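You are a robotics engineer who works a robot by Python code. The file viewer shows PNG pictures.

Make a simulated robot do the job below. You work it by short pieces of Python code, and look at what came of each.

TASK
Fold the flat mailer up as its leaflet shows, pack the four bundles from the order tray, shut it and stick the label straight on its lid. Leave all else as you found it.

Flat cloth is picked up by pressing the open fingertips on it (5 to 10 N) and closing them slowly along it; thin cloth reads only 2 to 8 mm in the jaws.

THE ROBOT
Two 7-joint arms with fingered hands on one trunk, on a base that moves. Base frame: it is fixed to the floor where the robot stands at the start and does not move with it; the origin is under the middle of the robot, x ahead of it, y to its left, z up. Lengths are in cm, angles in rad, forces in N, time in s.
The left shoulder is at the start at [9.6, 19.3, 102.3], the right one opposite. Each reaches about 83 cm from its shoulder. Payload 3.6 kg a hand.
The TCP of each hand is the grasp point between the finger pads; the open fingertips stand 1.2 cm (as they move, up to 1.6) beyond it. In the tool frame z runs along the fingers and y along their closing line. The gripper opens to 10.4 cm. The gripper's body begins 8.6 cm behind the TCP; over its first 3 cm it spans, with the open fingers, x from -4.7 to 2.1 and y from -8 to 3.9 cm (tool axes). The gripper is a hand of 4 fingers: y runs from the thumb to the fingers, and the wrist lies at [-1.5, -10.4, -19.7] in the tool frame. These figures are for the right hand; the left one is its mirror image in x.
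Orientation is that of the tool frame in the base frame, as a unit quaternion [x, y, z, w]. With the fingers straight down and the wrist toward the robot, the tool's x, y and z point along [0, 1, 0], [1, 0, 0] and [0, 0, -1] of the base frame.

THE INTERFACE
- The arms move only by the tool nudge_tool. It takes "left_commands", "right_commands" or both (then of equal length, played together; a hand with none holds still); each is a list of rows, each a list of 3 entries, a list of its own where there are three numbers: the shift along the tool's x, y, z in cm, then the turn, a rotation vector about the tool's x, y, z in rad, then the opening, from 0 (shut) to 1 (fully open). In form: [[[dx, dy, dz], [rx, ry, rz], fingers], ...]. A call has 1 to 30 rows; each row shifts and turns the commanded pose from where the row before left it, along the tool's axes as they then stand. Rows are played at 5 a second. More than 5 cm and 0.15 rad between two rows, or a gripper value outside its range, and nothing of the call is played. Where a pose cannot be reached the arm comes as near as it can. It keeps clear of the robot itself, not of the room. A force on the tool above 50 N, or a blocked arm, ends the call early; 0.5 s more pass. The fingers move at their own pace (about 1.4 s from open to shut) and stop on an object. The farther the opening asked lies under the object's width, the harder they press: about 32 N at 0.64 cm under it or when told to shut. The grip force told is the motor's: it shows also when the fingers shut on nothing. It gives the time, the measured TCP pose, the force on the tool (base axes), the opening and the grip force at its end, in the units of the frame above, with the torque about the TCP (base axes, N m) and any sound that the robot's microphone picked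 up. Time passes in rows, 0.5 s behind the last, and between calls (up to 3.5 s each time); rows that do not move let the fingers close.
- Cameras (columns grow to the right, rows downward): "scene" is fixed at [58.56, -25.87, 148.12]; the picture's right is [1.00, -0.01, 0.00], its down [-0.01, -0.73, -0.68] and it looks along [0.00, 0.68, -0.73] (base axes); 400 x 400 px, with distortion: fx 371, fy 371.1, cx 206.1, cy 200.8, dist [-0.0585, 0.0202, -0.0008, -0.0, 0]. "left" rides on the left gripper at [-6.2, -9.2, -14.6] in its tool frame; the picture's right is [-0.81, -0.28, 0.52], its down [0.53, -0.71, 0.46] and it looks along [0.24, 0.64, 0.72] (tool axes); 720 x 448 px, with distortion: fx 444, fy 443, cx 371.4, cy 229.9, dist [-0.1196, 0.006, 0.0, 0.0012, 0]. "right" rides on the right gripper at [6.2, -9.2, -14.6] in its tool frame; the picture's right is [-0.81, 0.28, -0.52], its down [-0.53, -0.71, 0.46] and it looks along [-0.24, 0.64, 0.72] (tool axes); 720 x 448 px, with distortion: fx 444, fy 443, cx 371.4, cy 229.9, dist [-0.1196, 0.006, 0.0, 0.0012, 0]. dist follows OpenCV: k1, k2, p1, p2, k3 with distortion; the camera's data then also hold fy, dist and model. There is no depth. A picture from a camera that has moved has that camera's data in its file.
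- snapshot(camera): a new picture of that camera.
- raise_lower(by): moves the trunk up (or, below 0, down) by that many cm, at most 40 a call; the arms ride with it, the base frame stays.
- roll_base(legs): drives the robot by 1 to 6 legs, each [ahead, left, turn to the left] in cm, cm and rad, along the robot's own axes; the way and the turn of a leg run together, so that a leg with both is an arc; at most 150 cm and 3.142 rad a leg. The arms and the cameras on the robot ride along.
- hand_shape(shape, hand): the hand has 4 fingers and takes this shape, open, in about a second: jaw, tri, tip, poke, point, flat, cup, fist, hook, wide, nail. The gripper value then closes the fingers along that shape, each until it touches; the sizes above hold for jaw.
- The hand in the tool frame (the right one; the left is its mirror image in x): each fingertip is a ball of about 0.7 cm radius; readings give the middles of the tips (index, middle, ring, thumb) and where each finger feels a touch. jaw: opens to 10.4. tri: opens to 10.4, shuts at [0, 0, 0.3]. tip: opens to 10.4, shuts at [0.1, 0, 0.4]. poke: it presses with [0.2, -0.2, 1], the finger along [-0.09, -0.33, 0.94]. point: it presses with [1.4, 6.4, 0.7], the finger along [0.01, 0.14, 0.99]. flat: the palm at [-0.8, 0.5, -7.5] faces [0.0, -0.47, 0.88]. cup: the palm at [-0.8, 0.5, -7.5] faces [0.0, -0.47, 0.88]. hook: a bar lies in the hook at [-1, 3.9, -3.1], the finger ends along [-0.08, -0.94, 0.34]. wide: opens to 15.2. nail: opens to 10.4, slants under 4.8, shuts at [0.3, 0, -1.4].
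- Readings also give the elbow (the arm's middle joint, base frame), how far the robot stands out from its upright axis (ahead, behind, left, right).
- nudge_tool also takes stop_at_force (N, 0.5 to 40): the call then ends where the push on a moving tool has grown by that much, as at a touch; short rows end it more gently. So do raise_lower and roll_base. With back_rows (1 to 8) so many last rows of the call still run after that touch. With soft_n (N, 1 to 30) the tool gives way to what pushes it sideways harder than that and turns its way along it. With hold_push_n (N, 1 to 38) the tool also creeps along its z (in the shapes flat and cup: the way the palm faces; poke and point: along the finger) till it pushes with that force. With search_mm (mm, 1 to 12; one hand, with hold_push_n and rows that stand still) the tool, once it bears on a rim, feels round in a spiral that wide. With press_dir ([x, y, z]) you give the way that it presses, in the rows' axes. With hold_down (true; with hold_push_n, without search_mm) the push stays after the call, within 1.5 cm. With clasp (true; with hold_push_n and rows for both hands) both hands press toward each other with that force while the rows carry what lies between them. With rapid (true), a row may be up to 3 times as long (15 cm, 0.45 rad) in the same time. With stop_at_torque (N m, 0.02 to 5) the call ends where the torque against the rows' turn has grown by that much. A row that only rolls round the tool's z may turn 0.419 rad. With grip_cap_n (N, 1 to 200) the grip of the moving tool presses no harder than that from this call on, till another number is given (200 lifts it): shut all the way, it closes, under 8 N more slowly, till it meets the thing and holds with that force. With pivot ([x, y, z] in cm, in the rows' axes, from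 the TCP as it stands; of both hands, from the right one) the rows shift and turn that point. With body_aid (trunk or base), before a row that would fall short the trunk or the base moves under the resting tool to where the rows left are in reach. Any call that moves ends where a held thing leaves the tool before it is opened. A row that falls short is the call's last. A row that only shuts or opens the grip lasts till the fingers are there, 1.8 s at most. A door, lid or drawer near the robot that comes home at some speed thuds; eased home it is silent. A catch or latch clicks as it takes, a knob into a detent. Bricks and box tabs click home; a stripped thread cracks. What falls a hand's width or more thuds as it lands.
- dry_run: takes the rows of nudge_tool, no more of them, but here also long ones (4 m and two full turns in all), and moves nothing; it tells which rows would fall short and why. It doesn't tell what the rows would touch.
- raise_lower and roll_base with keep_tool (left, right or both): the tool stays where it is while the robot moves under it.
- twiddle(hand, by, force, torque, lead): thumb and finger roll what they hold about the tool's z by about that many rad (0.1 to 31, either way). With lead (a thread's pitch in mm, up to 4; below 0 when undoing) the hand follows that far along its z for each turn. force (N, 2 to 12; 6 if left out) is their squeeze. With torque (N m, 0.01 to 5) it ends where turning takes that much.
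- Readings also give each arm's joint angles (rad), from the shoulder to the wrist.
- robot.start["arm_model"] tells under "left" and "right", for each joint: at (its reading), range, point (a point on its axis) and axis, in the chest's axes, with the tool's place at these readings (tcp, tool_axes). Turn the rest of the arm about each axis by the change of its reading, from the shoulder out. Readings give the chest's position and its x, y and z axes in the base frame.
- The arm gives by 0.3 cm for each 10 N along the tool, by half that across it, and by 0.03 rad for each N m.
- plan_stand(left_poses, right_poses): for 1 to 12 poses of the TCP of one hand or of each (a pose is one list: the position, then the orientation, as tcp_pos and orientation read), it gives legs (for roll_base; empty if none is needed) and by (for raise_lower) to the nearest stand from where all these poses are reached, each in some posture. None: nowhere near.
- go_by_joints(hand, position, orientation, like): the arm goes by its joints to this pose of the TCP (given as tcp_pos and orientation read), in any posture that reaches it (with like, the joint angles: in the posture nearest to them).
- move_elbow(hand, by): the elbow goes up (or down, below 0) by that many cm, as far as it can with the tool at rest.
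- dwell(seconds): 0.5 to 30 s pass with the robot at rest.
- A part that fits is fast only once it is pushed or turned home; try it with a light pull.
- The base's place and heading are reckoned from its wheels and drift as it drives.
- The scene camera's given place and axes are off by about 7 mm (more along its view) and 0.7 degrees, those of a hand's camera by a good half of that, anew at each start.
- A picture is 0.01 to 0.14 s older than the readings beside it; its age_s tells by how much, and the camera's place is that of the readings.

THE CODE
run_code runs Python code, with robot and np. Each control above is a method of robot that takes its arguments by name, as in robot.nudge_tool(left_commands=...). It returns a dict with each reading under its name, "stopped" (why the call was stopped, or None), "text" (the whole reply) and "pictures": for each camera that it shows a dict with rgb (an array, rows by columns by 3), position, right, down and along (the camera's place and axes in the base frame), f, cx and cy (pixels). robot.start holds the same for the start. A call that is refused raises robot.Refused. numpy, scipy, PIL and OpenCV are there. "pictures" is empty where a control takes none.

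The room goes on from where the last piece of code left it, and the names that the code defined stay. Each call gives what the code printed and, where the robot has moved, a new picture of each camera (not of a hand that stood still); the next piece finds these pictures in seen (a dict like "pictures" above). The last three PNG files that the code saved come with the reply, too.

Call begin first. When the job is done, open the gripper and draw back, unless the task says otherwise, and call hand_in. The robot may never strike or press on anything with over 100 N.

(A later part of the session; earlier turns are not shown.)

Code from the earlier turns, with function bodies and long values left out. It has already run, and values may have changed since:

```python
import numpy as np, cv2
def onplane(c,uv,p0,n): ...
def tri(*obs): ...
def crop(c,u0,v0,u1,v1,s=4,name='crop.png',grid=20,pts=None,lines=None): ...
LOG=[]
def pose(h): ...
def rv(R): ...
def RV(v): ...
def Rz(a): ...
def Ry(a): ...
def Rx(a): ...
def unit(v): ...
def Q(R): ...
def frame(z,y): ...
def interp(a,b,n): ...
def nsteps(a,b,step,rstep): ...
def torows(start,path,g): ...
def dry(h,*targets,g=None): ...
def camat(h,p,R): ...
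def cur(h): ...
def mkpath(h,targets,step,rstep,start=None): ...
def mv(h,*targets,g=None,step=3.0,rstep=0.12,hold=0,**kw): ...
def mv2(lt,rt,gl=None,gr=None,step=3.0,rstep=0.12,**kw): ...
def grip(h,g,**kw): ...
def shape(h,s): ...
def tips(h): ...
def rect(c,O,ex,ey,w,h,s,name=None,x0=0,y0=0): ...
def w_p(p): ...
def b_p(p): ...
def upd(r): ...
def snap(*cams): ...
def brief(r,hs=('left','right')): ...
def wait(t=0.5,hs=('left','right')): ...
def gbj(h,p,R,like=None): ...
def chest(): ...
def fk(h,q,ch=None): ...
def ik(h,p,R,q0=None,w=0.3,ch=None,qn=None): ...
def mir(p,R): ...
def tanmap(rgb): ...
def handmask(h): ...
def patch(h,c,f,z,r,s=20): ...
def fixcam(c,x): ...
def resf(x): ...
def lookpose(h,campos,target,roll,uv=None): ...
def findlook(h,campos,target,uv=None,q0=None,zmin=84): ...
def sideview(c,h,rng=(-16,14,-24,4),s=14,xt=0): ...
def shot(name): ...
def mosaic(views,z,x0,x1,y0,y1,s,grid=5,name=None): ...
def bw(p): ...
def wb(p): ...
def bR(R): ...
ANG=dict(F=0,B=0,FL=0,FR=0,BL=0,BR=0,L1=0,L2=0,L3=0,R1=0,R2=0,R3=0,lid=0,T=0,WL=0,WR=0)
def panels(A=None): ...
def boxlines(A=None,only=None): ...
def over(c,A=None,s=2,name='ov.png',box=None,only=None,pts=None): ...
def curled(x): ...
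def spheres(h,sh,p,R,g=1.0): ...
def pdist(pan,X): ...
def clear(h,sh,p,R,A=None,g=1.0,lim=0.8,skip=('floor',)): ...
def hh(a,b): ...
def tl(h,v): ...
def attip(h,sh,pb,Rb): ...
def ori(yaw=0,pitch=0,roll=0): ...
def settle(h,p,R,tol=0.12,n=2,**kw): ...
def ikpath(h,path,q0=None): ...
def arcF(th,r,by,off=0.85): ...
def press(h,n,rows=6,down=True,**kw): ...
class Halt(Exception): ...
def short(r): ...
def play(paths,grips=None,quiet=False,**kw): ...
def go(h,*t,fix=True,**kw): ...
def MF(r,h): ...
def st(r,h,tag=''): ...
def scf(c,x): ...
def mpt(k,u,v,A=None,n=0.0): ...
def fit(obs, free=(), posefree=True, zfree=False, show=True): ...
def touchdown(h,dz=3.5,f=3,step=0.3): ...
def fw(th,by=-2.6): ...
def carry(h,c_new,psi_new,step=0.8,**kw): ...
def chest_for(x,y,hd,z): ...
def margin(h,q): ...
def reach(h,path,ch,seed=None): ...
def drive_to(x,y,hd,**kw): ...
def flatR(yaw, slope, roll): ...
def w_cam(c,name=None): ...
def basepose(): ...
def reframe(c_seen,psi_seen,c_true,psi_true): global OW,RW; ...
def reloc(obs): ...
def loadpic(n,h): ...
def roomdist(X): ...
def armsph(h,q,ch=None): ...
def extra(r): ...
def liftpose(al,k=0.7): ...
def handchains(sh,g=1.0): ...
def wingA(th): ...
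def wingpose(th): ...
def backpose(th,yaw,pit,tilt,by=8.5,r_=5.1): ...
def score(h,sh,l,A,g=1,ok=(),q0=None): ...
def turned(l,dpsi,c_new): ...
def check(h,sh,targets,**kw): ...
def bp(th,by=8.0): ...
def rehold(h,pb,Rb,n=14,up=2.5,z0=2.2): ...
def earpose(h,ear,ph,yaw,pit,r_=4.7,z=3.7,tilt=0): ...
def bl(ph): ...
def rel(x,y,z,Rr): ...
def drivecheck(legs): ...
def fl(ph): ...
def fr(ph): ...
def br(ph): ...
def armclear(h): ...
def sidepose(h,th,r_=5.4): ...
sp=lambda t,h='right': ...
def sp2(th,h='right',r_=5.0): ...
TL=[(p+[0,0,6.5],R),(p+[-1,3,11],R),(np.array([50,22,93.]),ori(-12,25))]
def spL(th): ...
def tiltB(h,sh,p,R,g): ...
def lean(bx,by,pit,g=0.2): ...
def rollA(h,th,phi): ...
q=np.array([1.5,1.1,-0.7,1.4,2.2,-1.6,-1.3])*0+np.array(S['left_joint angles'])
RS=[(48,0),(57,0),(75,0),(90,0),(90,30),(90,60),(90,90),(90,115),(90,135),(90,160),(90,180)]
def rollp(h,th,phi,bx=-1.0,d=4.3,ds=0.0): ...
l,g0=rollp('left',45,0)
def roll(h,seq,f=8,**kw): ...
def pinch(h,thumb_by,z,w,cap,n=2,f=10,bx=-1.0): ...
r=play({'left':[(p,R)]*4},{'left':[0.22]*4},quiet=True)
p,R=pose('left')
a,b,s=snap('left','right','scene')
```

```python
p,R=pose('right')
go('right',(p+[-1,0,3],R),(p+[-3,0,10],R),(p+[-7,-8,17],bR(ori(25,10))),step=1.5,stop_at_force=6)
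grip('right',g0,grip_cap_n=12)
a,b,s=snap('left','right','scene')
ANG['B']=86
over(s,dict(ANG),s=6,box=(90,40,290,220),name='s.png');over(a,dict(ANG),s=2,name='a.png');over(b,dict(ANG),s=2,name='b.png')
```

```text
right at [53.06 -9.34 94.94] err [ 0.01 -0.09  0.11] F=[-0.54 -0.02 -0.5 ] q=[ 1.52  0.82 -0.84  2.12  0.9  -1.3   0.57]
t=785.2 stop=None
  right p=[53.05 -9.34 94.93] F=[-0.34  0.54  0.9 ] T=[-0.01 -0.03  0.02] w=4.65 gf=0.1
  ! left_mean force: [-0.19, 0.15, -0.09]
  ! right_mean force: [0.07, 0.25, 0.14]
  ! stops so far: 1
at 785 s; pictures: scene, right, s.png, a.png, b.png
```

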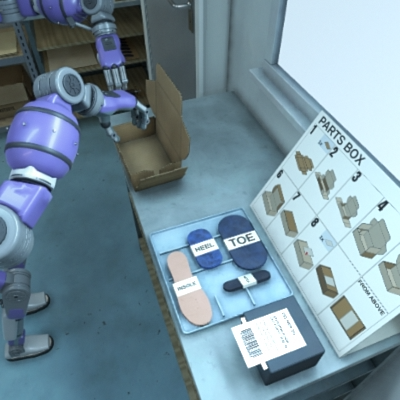

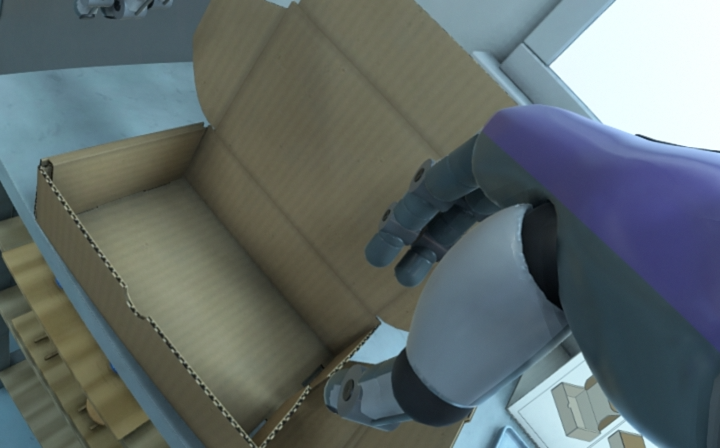

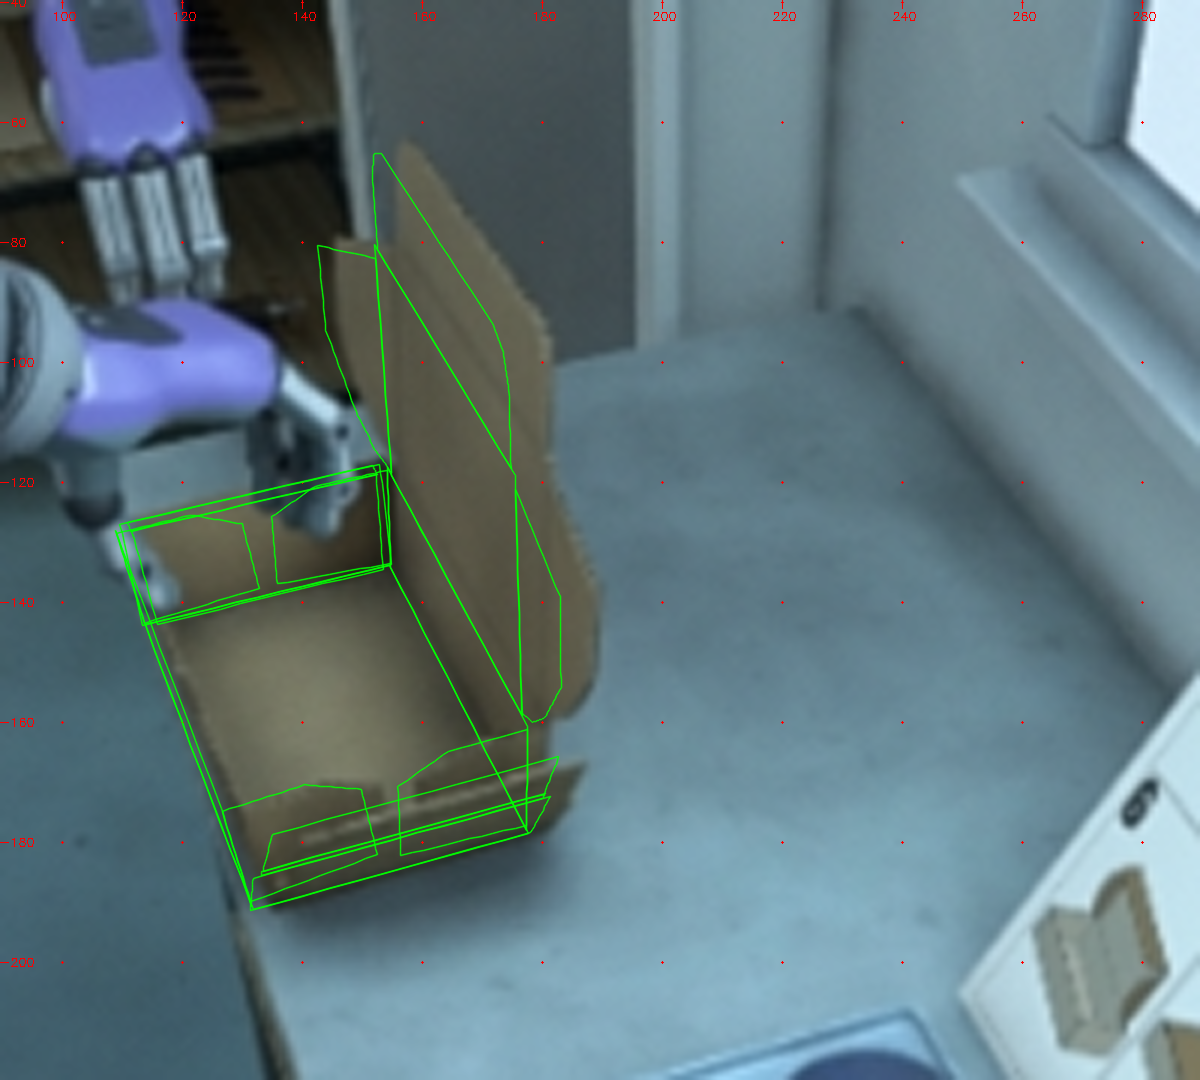

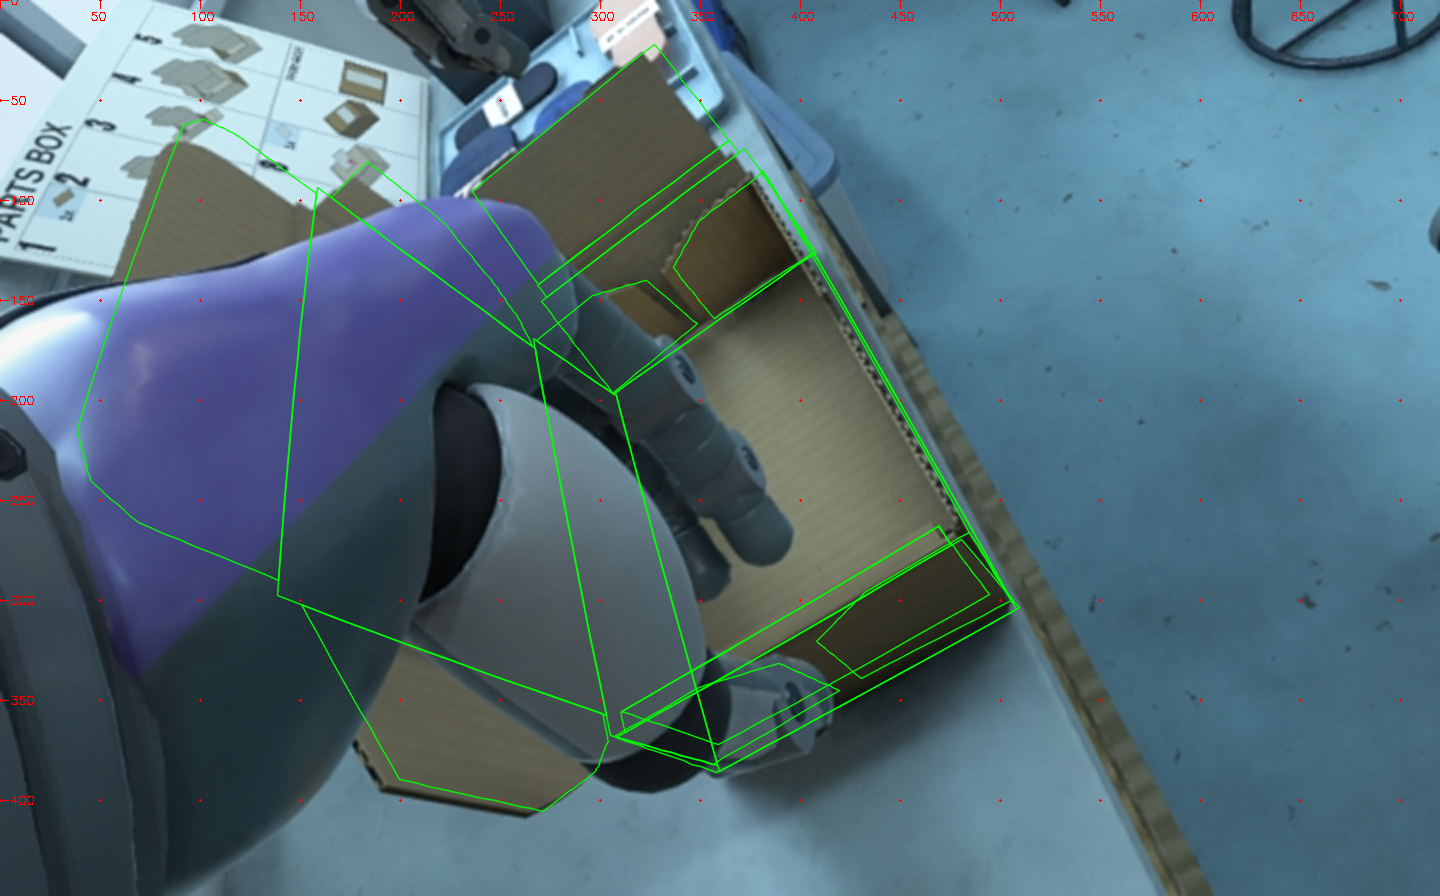

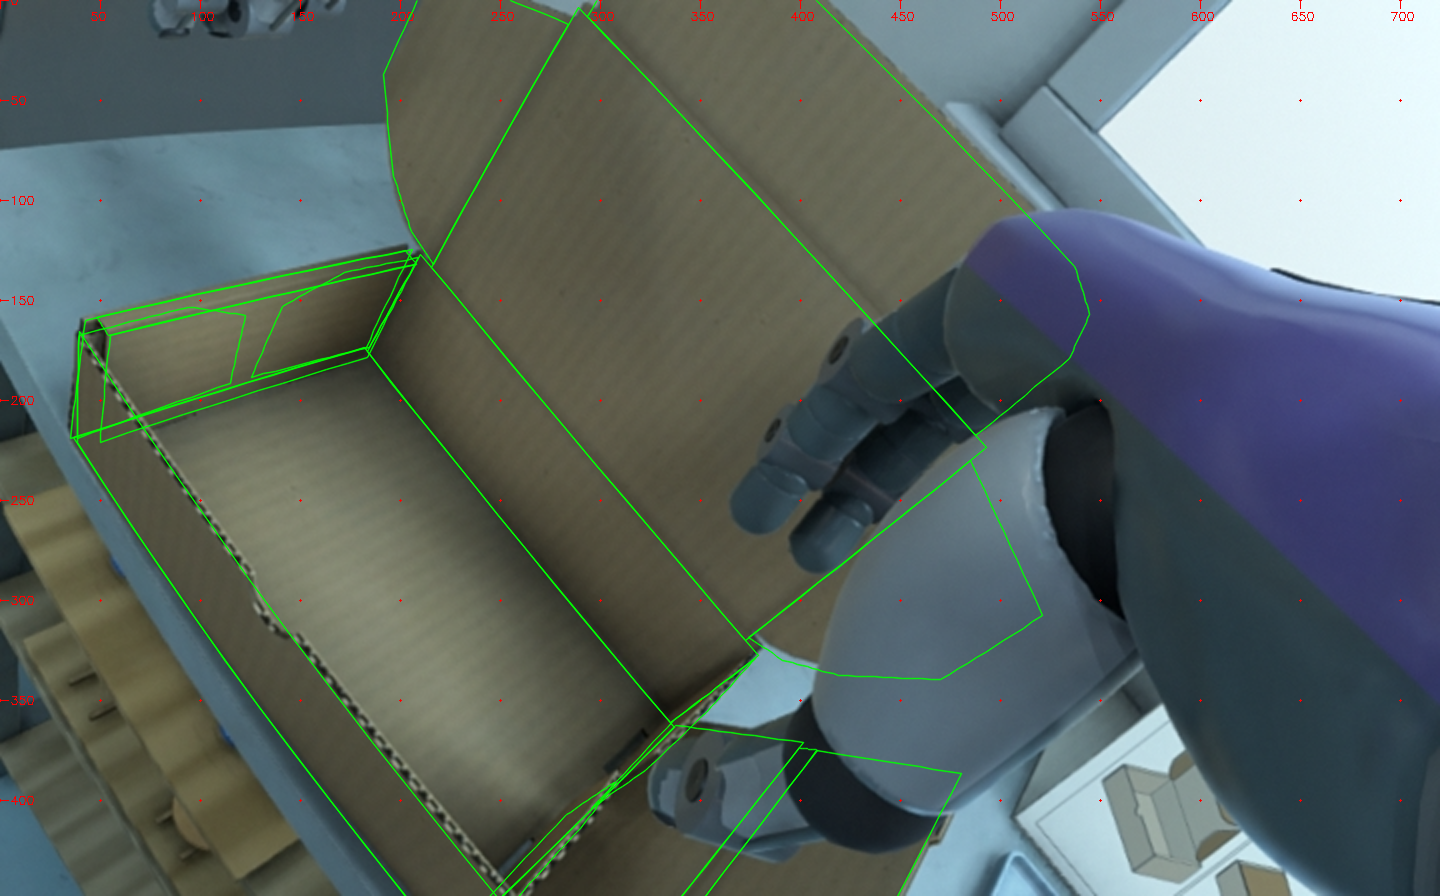

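```python
obs=[(b,('floor',3.52,-10.67,0.15),(313,375)),(b,('floor',-2.25,-10.67,0.15),(266,420)),(a,('F',6.3,-11.0),(376,87)),(b,('F',6.3,11.0),(41,166)),(a,('floor',-6.75,11.35),(504,305)),(b,('lid',12.9,10.2),(292,2)),(b,('B',6.3,-11.0),(380,322)),(a,('L1',6.4,-6.78,-0.1),(478,271)),(b,('L1',6.5,6.78,-0.1),(204,123))]
fit(obs,free=['F','B','lid'])
lR,g0=rollp('right',50,0)
TR=[(np.array([52,-24,95.]),bR(ori(70,25))),(lR[0]+[0,-2.5,6],lR[1]),(lR[0]+[0,-1.5,0.8],lR[1])]
q=check('right','jaw',TR,A=dict(ANG),g=g0,lim=1.5)
for th,phi in RS[1:]:
    l,g=rollp('right',th,phi); q,ep,er=ik('right',*l,q); print(th,phi,q.round(2),round(ep,2))
dry('right',*TR,*[rollp('right',th,ph)[0] for th,ph in RS[1:]])
HLb=(bw([-4.8,2.5,14]),bR(ori(0,0)))
TL=[(np.array([52,13,93.]),bR(ori(-45,5))),HLb,(bw([-4.8,2.5,2.4]),HLb[1])]
check('left','jaw',TL,A=dict(ANG),lim=1.0); dry('left',*TL)
for th,phi in RS[3:]:
    l,g=rollp('right',th,phi); print(phi,hh(('right','jaw',*l,g),('left','jaw',*TL[-1])))
```

```text
fit c [58.23  0.31 76.05] psi 3.88 deg {'F': np.float64(86.0), 'B': np.float64(85.3), 'lid': np.float64(1.4)} res [ 0.7 -0.7  1.3  0.1  0.7 -0.4  0.3 -1.   3.8 -0.1 -0.1  0.4  0.7  0.6  0.8 -0.   1.5 -2. ]
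check right n=13 reach err 3.34 margin 0.10 qend [ 1.69  0.48 -0.78  0.19  2.11 -1.85 -1.96] {'tray:thumb': (0.9, 12)}
Traceback (most recent call last):
  File "code133", line 5, in <module>
    q=check('right','jaw',TR,A=dict(ANG),g=g0,lim=1.5)
  File "code69", line 8, in check
    if float(t.split('reach err ')[1].split()[0])>0.6: raise Halt('out of reach')
                                                       ^^^^^^^^^^^^^^^^^^^^^^^^^^
Halt: out of reach
at 785 s; pictures: none, as the robot has not moved
```

```python
r=upd(robot.roll_base(legs=[[6,-1,0]],keep_tool='both')); brief(r); print(basepose())
q=check('right','jaw',TR,A=dict(ANG),g=g0,lim=1.5) if False else None
lR,g0=rollp('right',50,0)
TR=[(np.array([53,-24,95.]),bR(ori(70,25))),(lR[0]+[0,-2.0,6],lR[1]),(lR[0]+[0,-1.3,0.9],lR[1])]
q=check('right','jaw',TR,A=dict(ANG),g=g0,lim=1.5)
for th,phi in RS[1:]:
    l,g=rollp('right',th,phi); q,ep,er=ik('right',*l,q); print(th,phi,q.round(2),round(ep,2))
dry('right',*TR,*[rollp('right',th,ph)[0] for th,ph in RS[1:]])
HLb=(bw([-4.8,2.5,12]),bR(ori(0,0)))
TL=[(np.array([52,11,91.]),bR(ori(-45,5))),HLb,(bw([-4.8,2.5,2.4]),HLb[1])]
check('left','jaw',TL,A=dict(ANG),lim=1.0); dry('left',*TL)
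for th,phi in RS[3:]:
    l,g=rollp('right',th,phi); print(phi,hh(('right','jaw',*l,g),('left','jaw',*TL[-1])))
```

```text
t=786.9 stop=None
  left p=[53.8  15.83 92.15] F=[0.64 0.31 0.  ] T=[ 0.01  0.03 -0.01] w=2.30 gf=0.0
  right p=[53.33 -9.32 94.85] F=[ 0.01  0.32 -0.7 ] T=[-0.02 -0.02 -0.06] w=4.68 gf=0.1
  ! stops so far: 1
(np.float64(5.467971460753863), np.float64(0.05904209297641927), np.float64(-0.09132230409125149))
check right n=13 reach err 0.00 margin 0.19 qend [ 1.37  0.68 -0.58  0.8   2.15 -1.74 -1.71] {'tray:thumb': (1.1, 12)}
57 0 [ 1.33  0.68 -0.57  0.92  2.15 -1.66 -1.65] 0.0
75 0 [ 1.31  0.69 -0.58  1.1   2.15 -1.56 -1.53] 0.0
90 0 [ 1.3   0.68 -0.59  1.21  2.12 -1.49 -1.45] 0.0
90 30 [ 1.3   0.67 -0.62  1.29  2.06 -1.42 -1.38] 0.0
90 60 [ 1.3   0.65 -0.66  1.33  2.   -1.37 -1.34] 0.0
90 90 [ 1.3   0.63 -0.7   1.34  1.94 -1.34 -1.33] 0.0
90 115 [ 1.37  0.63 -0.8   1.42  1.76 -1.32 -1.17] 0.0
90 135 [ 1.43  0.62 -0.88  1.46  1.61 -1.35 -1.06] 0.0
90 160 [ 1.43  0.62 -0.91  1.45  1.58 -1.34 -1.07] 0.0
90 180 [ 1.43  0.62 -0.92  1.44  1.56 -1.35 -1.07] 0.0
check left n=16 reach err 23.06 margin 0.04 qend [ 2.51  0.05 -2.53  2.03  0.8  -0.95  2.43] {'F:thumb': (-0.9, 15)}
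Traceback (most recent call last):
  File "code134", line 11, in <module>
    check('left','jaw',TL,A=dict(ANG),lim=1.0); dry('left',*TL)
    ~~~~~^^^^^^^^^^^^^^^^^^^^^^^^^^^^^^^^^^^^^
  File "code69", line 8, in check
    if float(t.split('reach err ')[1].split()[0])>0.6: raise Halt('out of reach')
                                                       ^^^^^^^^^^^^^^^^^^^^^^^^^^
Halt: out of reach
at 787 s; pictures: scene
```

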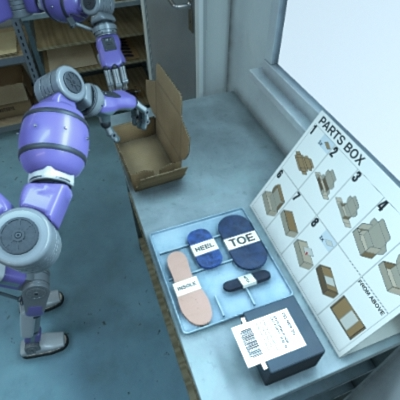

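```python
Rl=bR(ori(-90,0))
TL=[(bw([-1.5,4.0,14]),Rl),(bw([-1.5,4.0,2.4]),Rl)]
check('left','jaw',TL,A=dict(ANG),g=0.22,lim=1.5); dry('left',*TL)
for th,phi in RS[3:]:
    l,g=rollp('right',th,phi); print(phi,hh(('right','jaw',*l,g),('left','jaw',*TL[-1],0.22)))
```

```text
check left n=10 reach err 0.00 margin 0.46 qend [ 1.77  0.64 -1.52  1.57 -1.42  0.89  2.4 ] {}
0 (11.3, 'index', 'index')
30 (8.8, 'index', 'index')
60 (6.7, 'index', 'index')
90 (5.5, 'middle', 'middle')
115 (5.0, 'middle', 'middle')
135 (4.8, 'middle', 'middle')
160 (5.7, 'middle', 'middle')
180 (6.2, 'index', 'index')
at 787 s; pictures: scene
```

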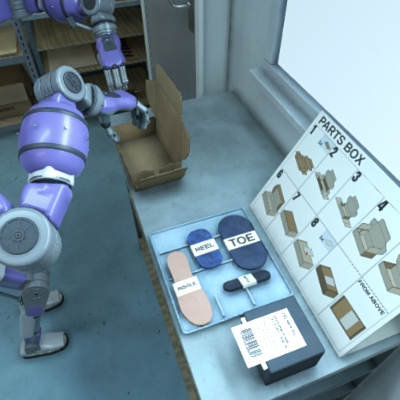

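```python
go('right',*TR[:2],step=2.5,stop_at_force=6)
go('left',TL[0],step=2.5,stop_at_force=6); go('left',TL[1],step=1.5,stop_at_force=4)
touchdown('left',1.5); press('left',15,rows=8); print(wb(tips('left')))
a,b,s=snap('left','right','scene')
over(s,dict(ANG),s=6,box=(90,60,290,240),name='s.png');over(a,dict(ANG),s=2,name='a.png');over(b,dict(ANG),s=2,name='b.png')
```

```text
right at [ 58.64 -23.68  88.64] err [-0.08  0.03 -0.03] F=[-0.04 -0.41  0.9 ] q=[ 1.43  0.75 -0.61  0.9   2.23 -1.74 -1.6 ]
  left at [56.55  4.23 90.03] err [ 0.09  0.03 -0.02] F=[-0.22  0.29  0.1 ] q=[ 1.96  0.68 -1.43  1.67 -1.34  1.07  2.53]
  left at [56.51  4.22 78.58] err [0.05 0.02 0.13] F=[ 0.19  0.25 -0.5 ] q=[ 1.77  0.64 -1.51  1.56 -1.43  0.91  2.4 ]
  !! ["stopped in row 5 (left hand): the force on the tool changed by as much as was asked; the commanded pose now lies on the row's line, as far along as the tool got"]
touchdown tip [-1.81  2.09  1.08] F [ 0.3  -0.95  1.6 ] touch [[-1.09, 1.98, 1.26], None, None, None] | stopped in row 5 (left hand): the force on the tool changed by as much as was asked; the commanded pose now lies on the row's line, as far along as the tool got 
t=813.7 stop=None
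  left p=[56.68  3.86 77.26] F=[ 0.15 -0.48 11.2 ] T=[-0.02  0.05  0.  ] w=2.17 gf=0.1
  ! left_mean force: [-1.46, -0.41, 12.39]
  ! left_touch: [[-0.94, 1.38, 1.07], [0.7, 1.31, 1.0], -, [-0.42, -1.22, 0.98]]
  ! right_mean force: [0.05, 0.13, 0.04]
  ! stops so far: 1
[[-1.89  2.21  1.06]
 [-0.21  2.06  0.91]
 [ 1.41  1.8   1.15]
 [-1.38  4.6   1.13]]
at 814 s; pictures: scene, right, left, s.png, a.png, b.png
```

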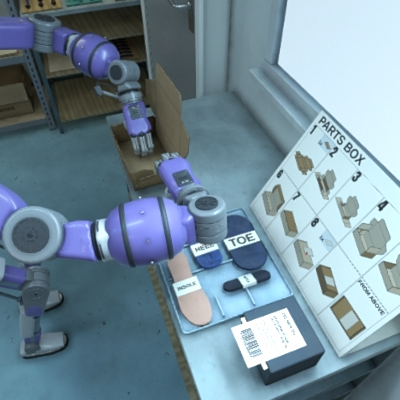

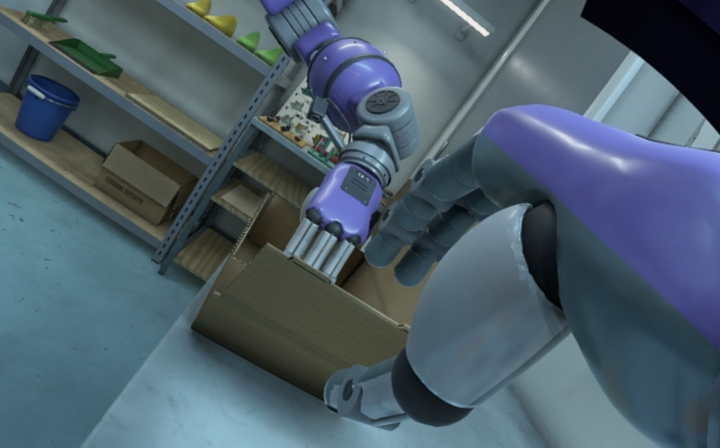

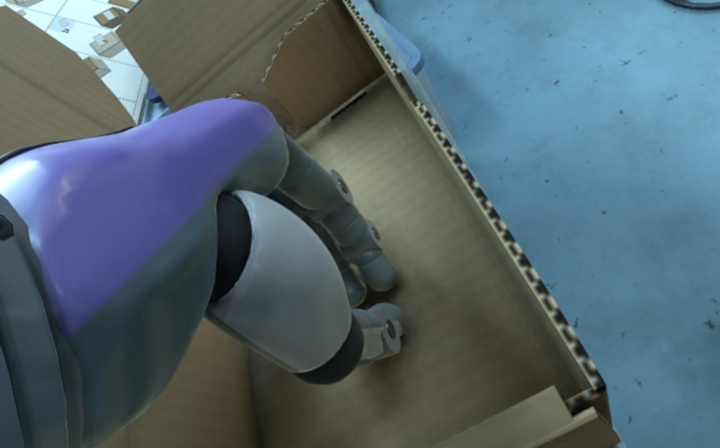

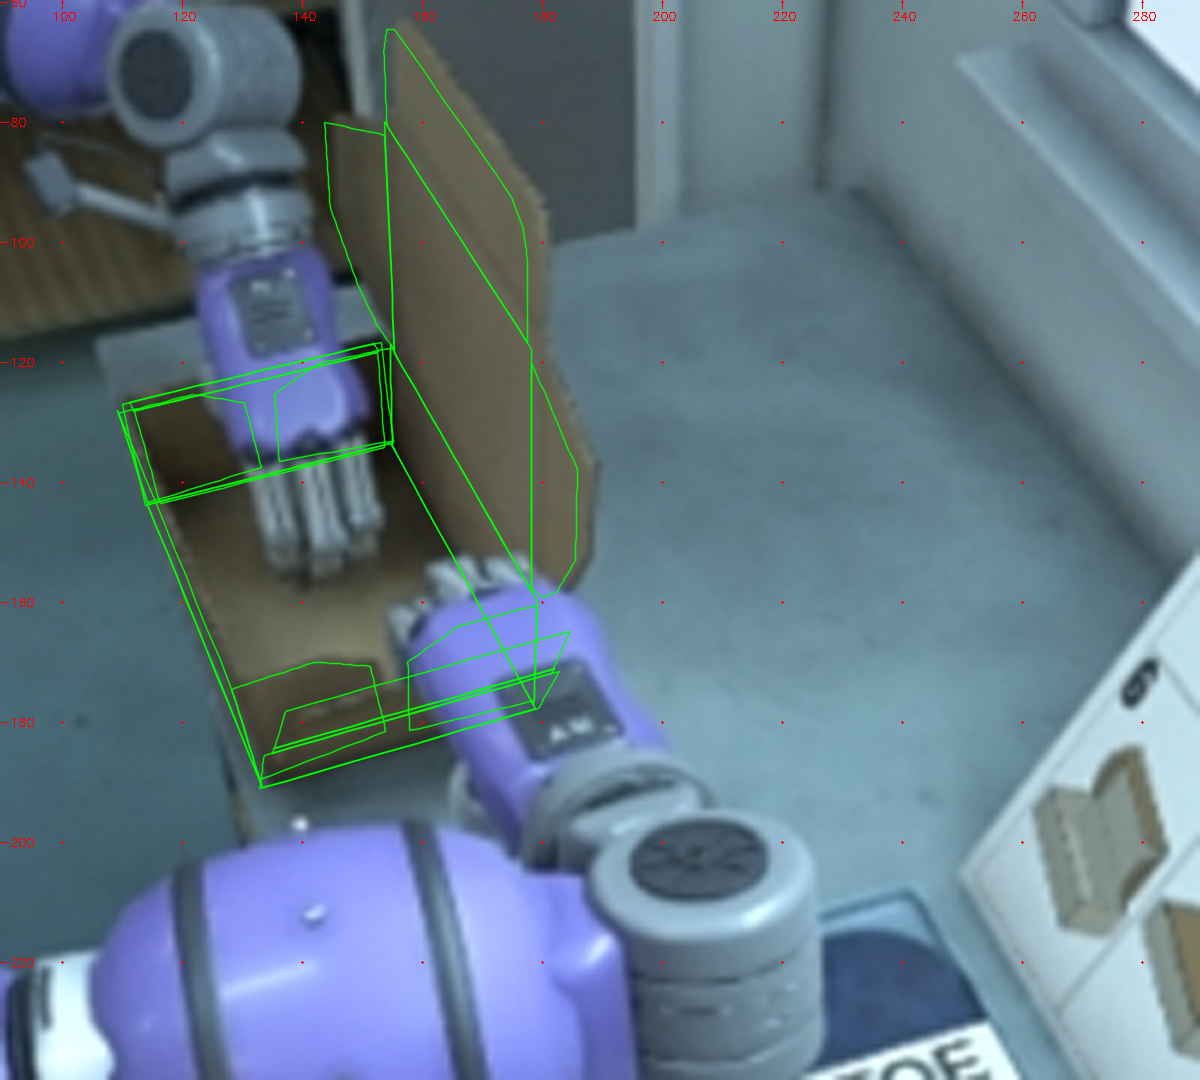

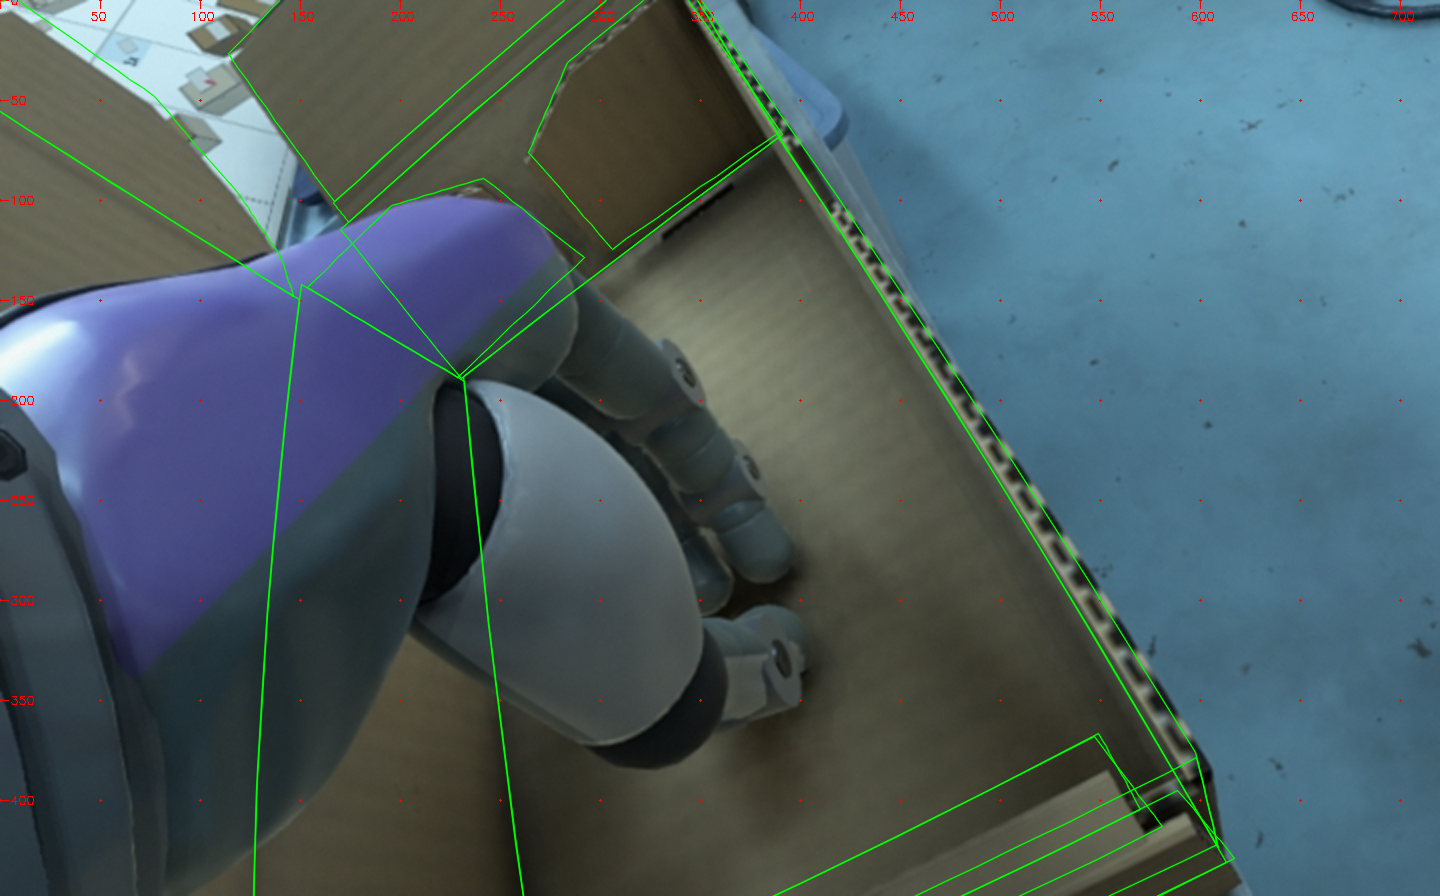

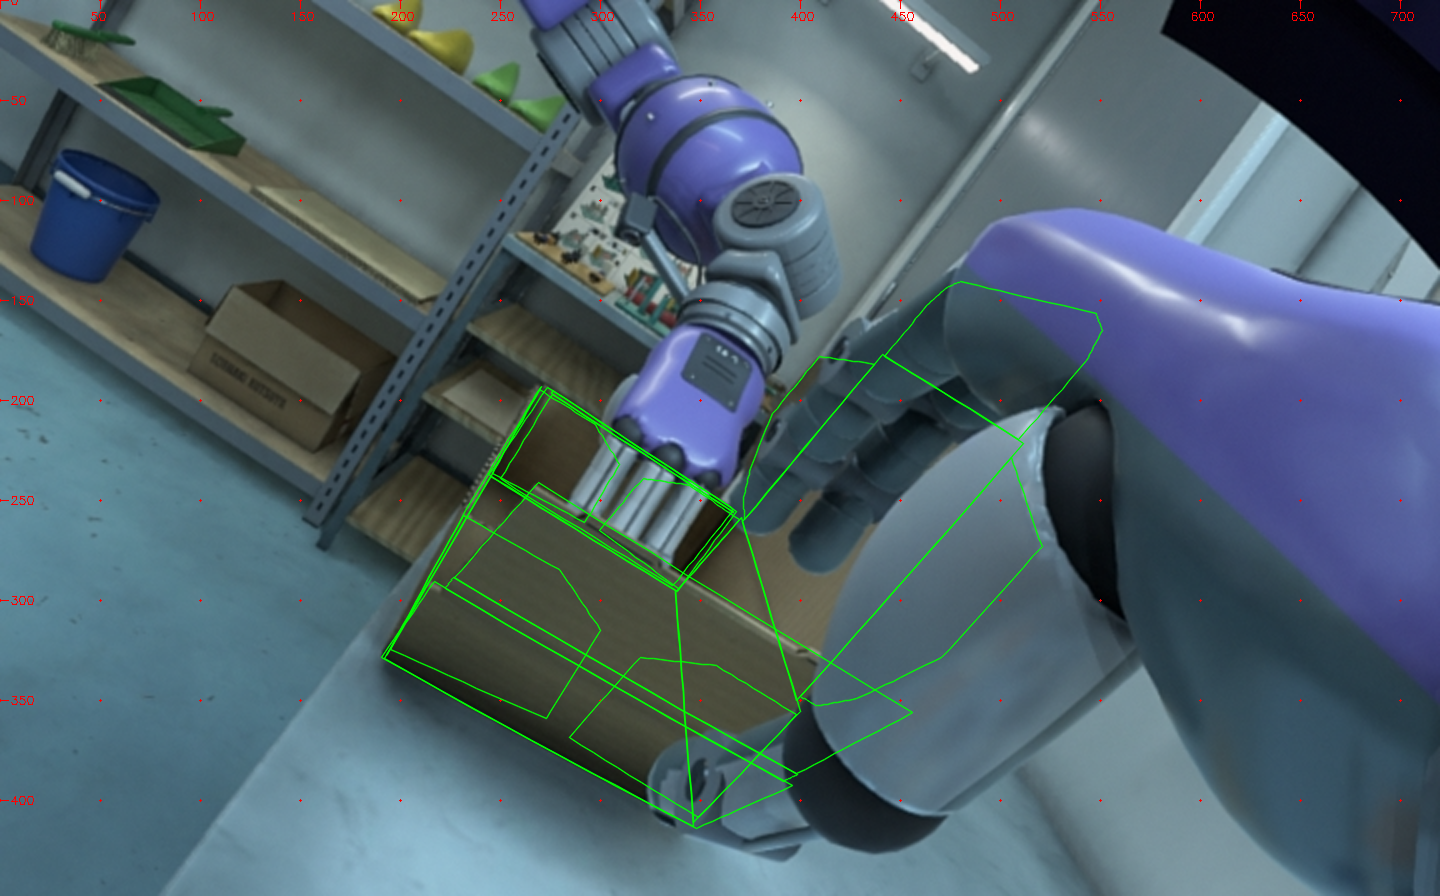

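```python
go('right',TR[2],step=1.5,stop_at_force=4)
r=roll('right',[(t,0) for t in range(50,91,5)])
for seq in ([(90,p_) for p_ in range(10,41,10)],[(90,p_) for p_ in (50,60,70,78,85,90)],[(90,100),(90,115)]):
    if not r['stopped']: r=roll('right',seq)
a,b,s=snap('left','right','scene')
A=rollA('right',90,115);A['R2']=90;A['R3']=25
over(a,A,s=2,name='a.png');over(b,A,s=2,name='b.png')
```

```text
right at [ 58.71 -23.09  83.39] err [-0.01 -0.07 -0.18] F=[ 0.12 -0.57  0.7 ] q=[ 1.4   0.68 -0.61  0.77  2.17 -1.74 -1.73]
(90, 0) tip [ -1.88 -12.01  11.49] F [ 0.14 -1.11  0.9 ] touch [None, [-1.05, 5.15, -0.23], None, None] | None []
    tips [[0.01, -11.95, 11.43], [-1.22, -17.28, 7.85]] w 4.81 gf 0.1 other F [-0.7  1.5 14.6]
(90, 40) tip [-1.32 -8.91 11.02] F [-0.05 -2.85  1.  ] touch [[1.04, 3.15, 1.16], [-0.69, 3.18, 1.23], None, None] | None []
    tips [[0.41, -8.75, 11.16], [-0.78, -14.31, 7.96]] w 4.82 gf 0.0 other F [ 0.1 -0.3 15.3]
(90, 90) tip [-1.65 -6.39  7.76] F [ 0.03 -1.71  2.7 ] touch [None, [-1.08, 3.1, 1.27], None, None] | None []
    tips [[0.15, -6.32, 7.82], [-1.03, -12.12, 5.07]] w 4.87 gf 0.1 other F [-0.2 -1.  15.7]
(90, 115) tip [-1.44 -6.34  5.79] F [0.39 0.82 2.1 ] touch [None, [-1.35, 2.74, 1.13], None, None] | None []
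    tips [[0.17, -6.32, 5.82], [-0.9, -12.19, 4.55]] w 4.51 gf 0.1 other F [ 0.6  0.8 14.1]
at 827 s; pictures: scene, right, a.png, b.png
```

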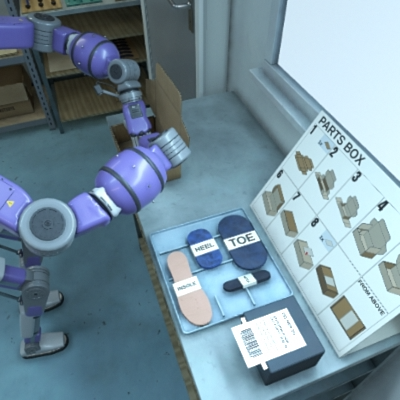

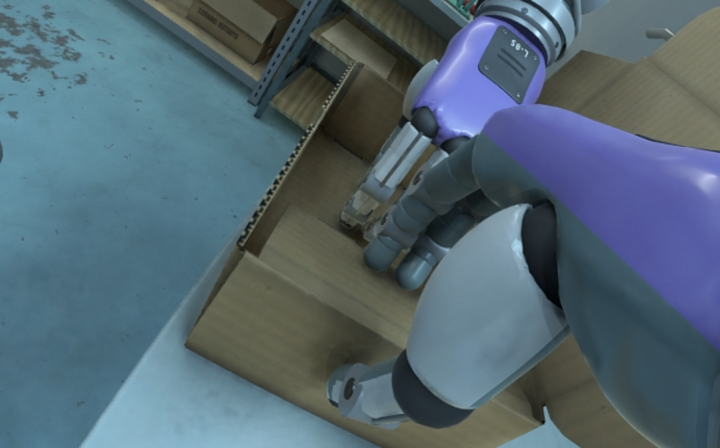

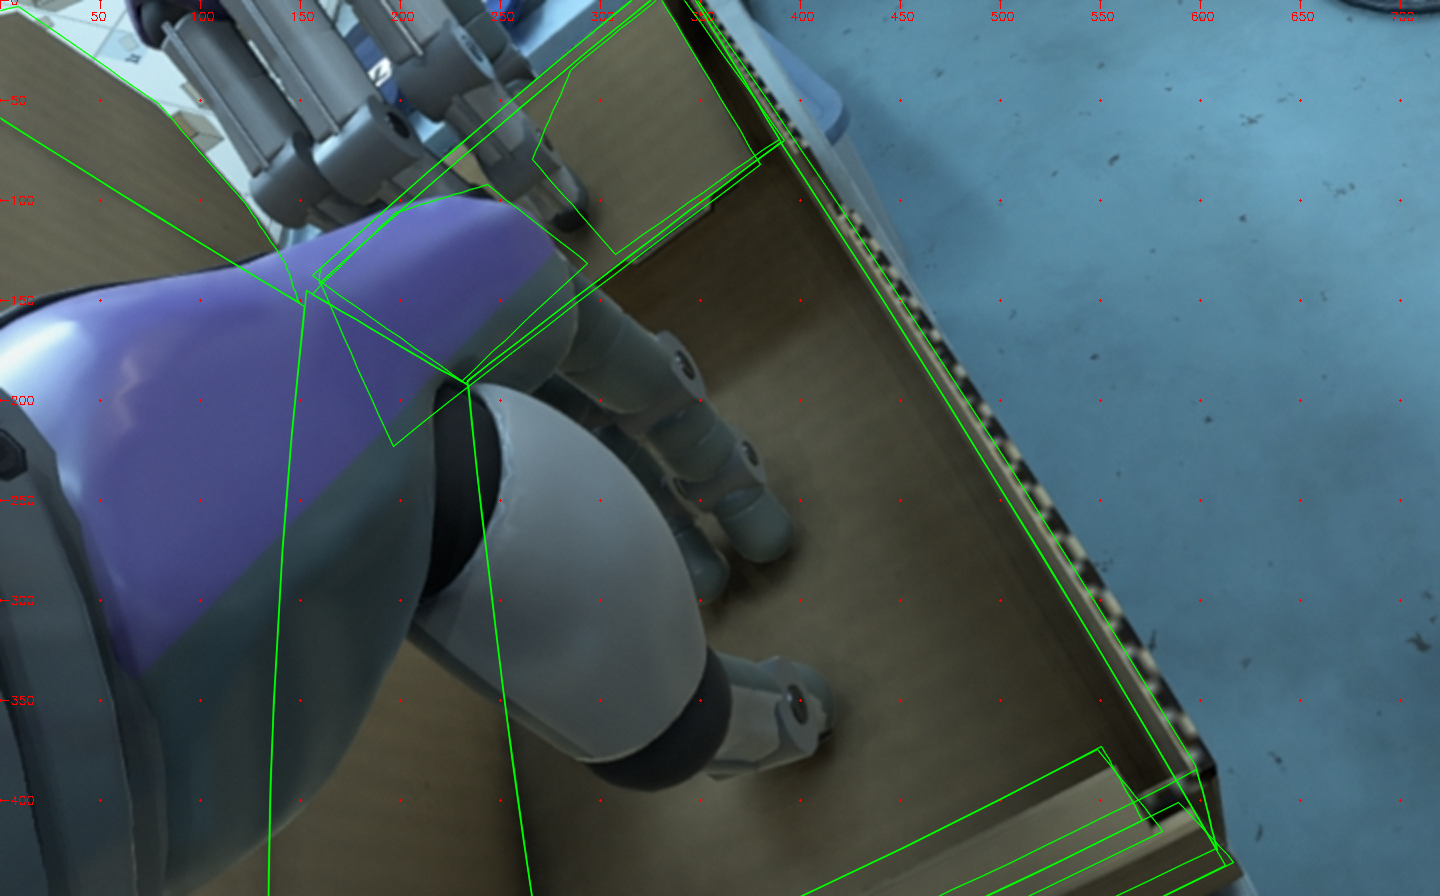

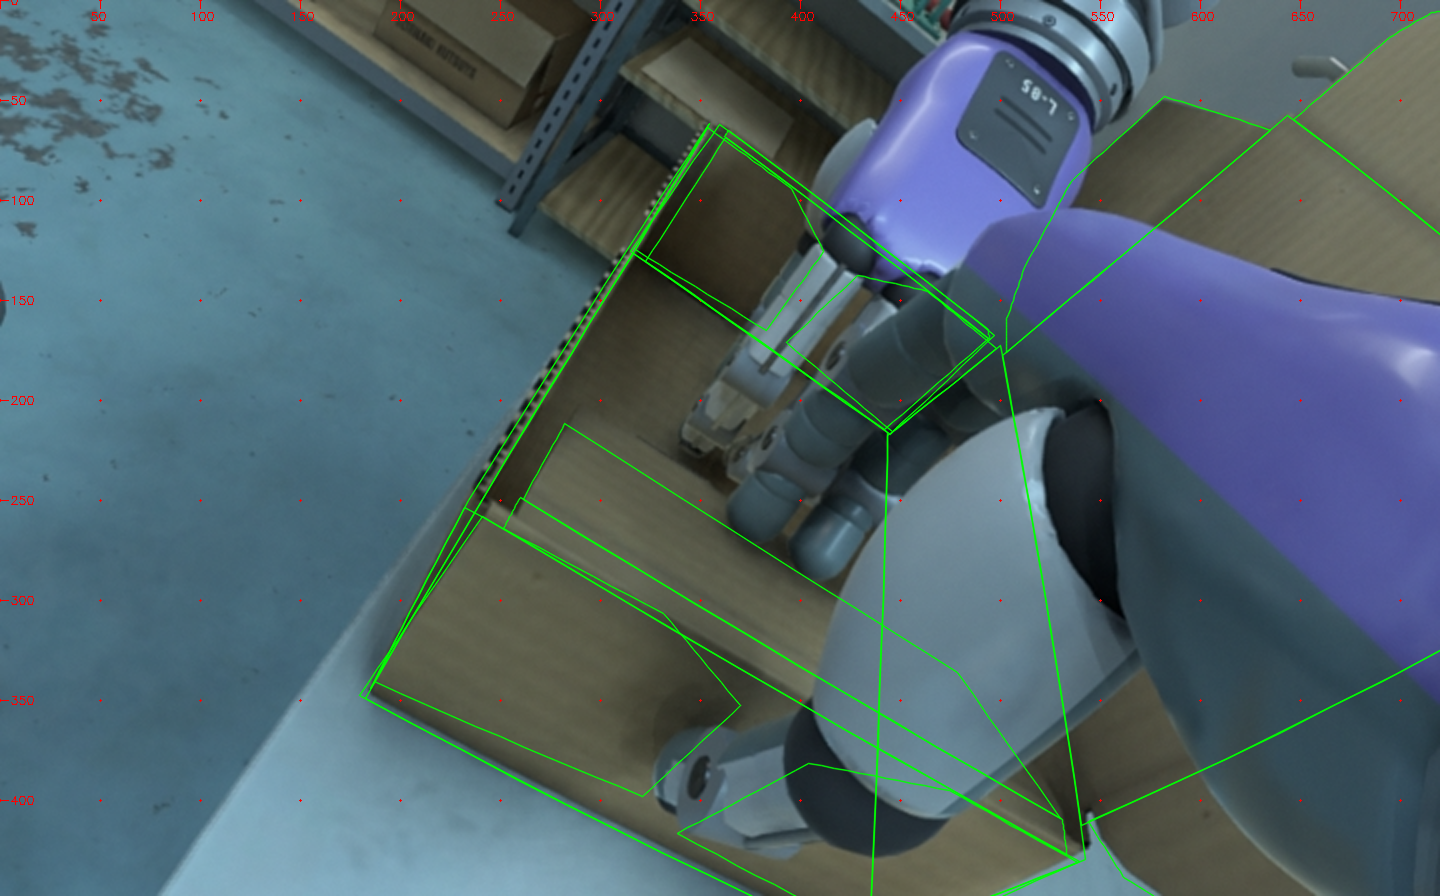

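```python
r=roll('right',[(90,128),(90,138)],ds=-0.1)
if not r['stopped']: r=roll('right',[(90,146),(90,154)],ds=-0.05)
if not r['stopped']: r=pinch('right',12.05,2.9,2.0,18)
if not r['stopped']: r=pinch('right',12.1,2.9,1.3,22)
a,b,s=snap('left','right','scene')
A=rollA('right',90,170);A['R2']=90;A['R3']=80
over(a,A,s=2,name='a.png');over(b,A,s=2,name='b.png')
```

```text
(90, 138) tip [-1.8  -7.2   3.87] F [ 0.63 -0.33  1.6 ] touch [[0.56, 1.9, 0.71], [-1.4, 2.18, 1.08], [-2.7, 1.65, 0.43], [-0.01, -1.7, 0.26]] | None []
    tips [[-0.09, -6.94, 3.98], [-1.17, -11.85, 3.78]] w 3.58 gf 5.0 other F [-1.1  0.3 14.3]
(90, 154) tip [-1.63 -8.22  3.49] F [ 0.76 -3.56  4.2 ] touch [[0.66, 1.34, 0.52], None, None, [-0.04, -1.21, 0.15]] | None []
    tips [[-0.01, -8.06, 3.49], [-0.99, -11.75, 3.41]] w 2.8 gf 7.3 other F [-0.5  3.  16.1]
pinch w=2.0 tip [-1.58 -8.78  3.16] F [-1.14 -3.84 10.1 ] touch [[0.64, 1.23, 0.55], [-1.22, 1.09, 0.5], [-2.7, 1.06, 0.16], [0.14, -0.95, 0.21]] | None []
    tips [[-1.58, -8.78, 3.16], [0.19, -8.68, 3.22], [-1.1, -11.83, 3.24]] w 2.23 gf 15.4 other F [-0.7  3.1 14.1]
pinch w=1.3 tip [-1.43 -8.83  3.08] F [-3.98  0.45 13.3 ] touch [[0.45, 1.13, 0.49], [-1.0, 1.2, 0.58], [-2.67, 1.11, 0.1], [0.06, -0.87, 0.07]] | None []
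    tips [[-1.43, -8.83, 3.08], [0.21, -8.79, 3.1], [-1.09, -11.85, 3.21]] w 2.12 gf 22.3 other F [ 0.6  2.4 14.9]
at 831 s; pictures: scene, right, a.png, b.png
```

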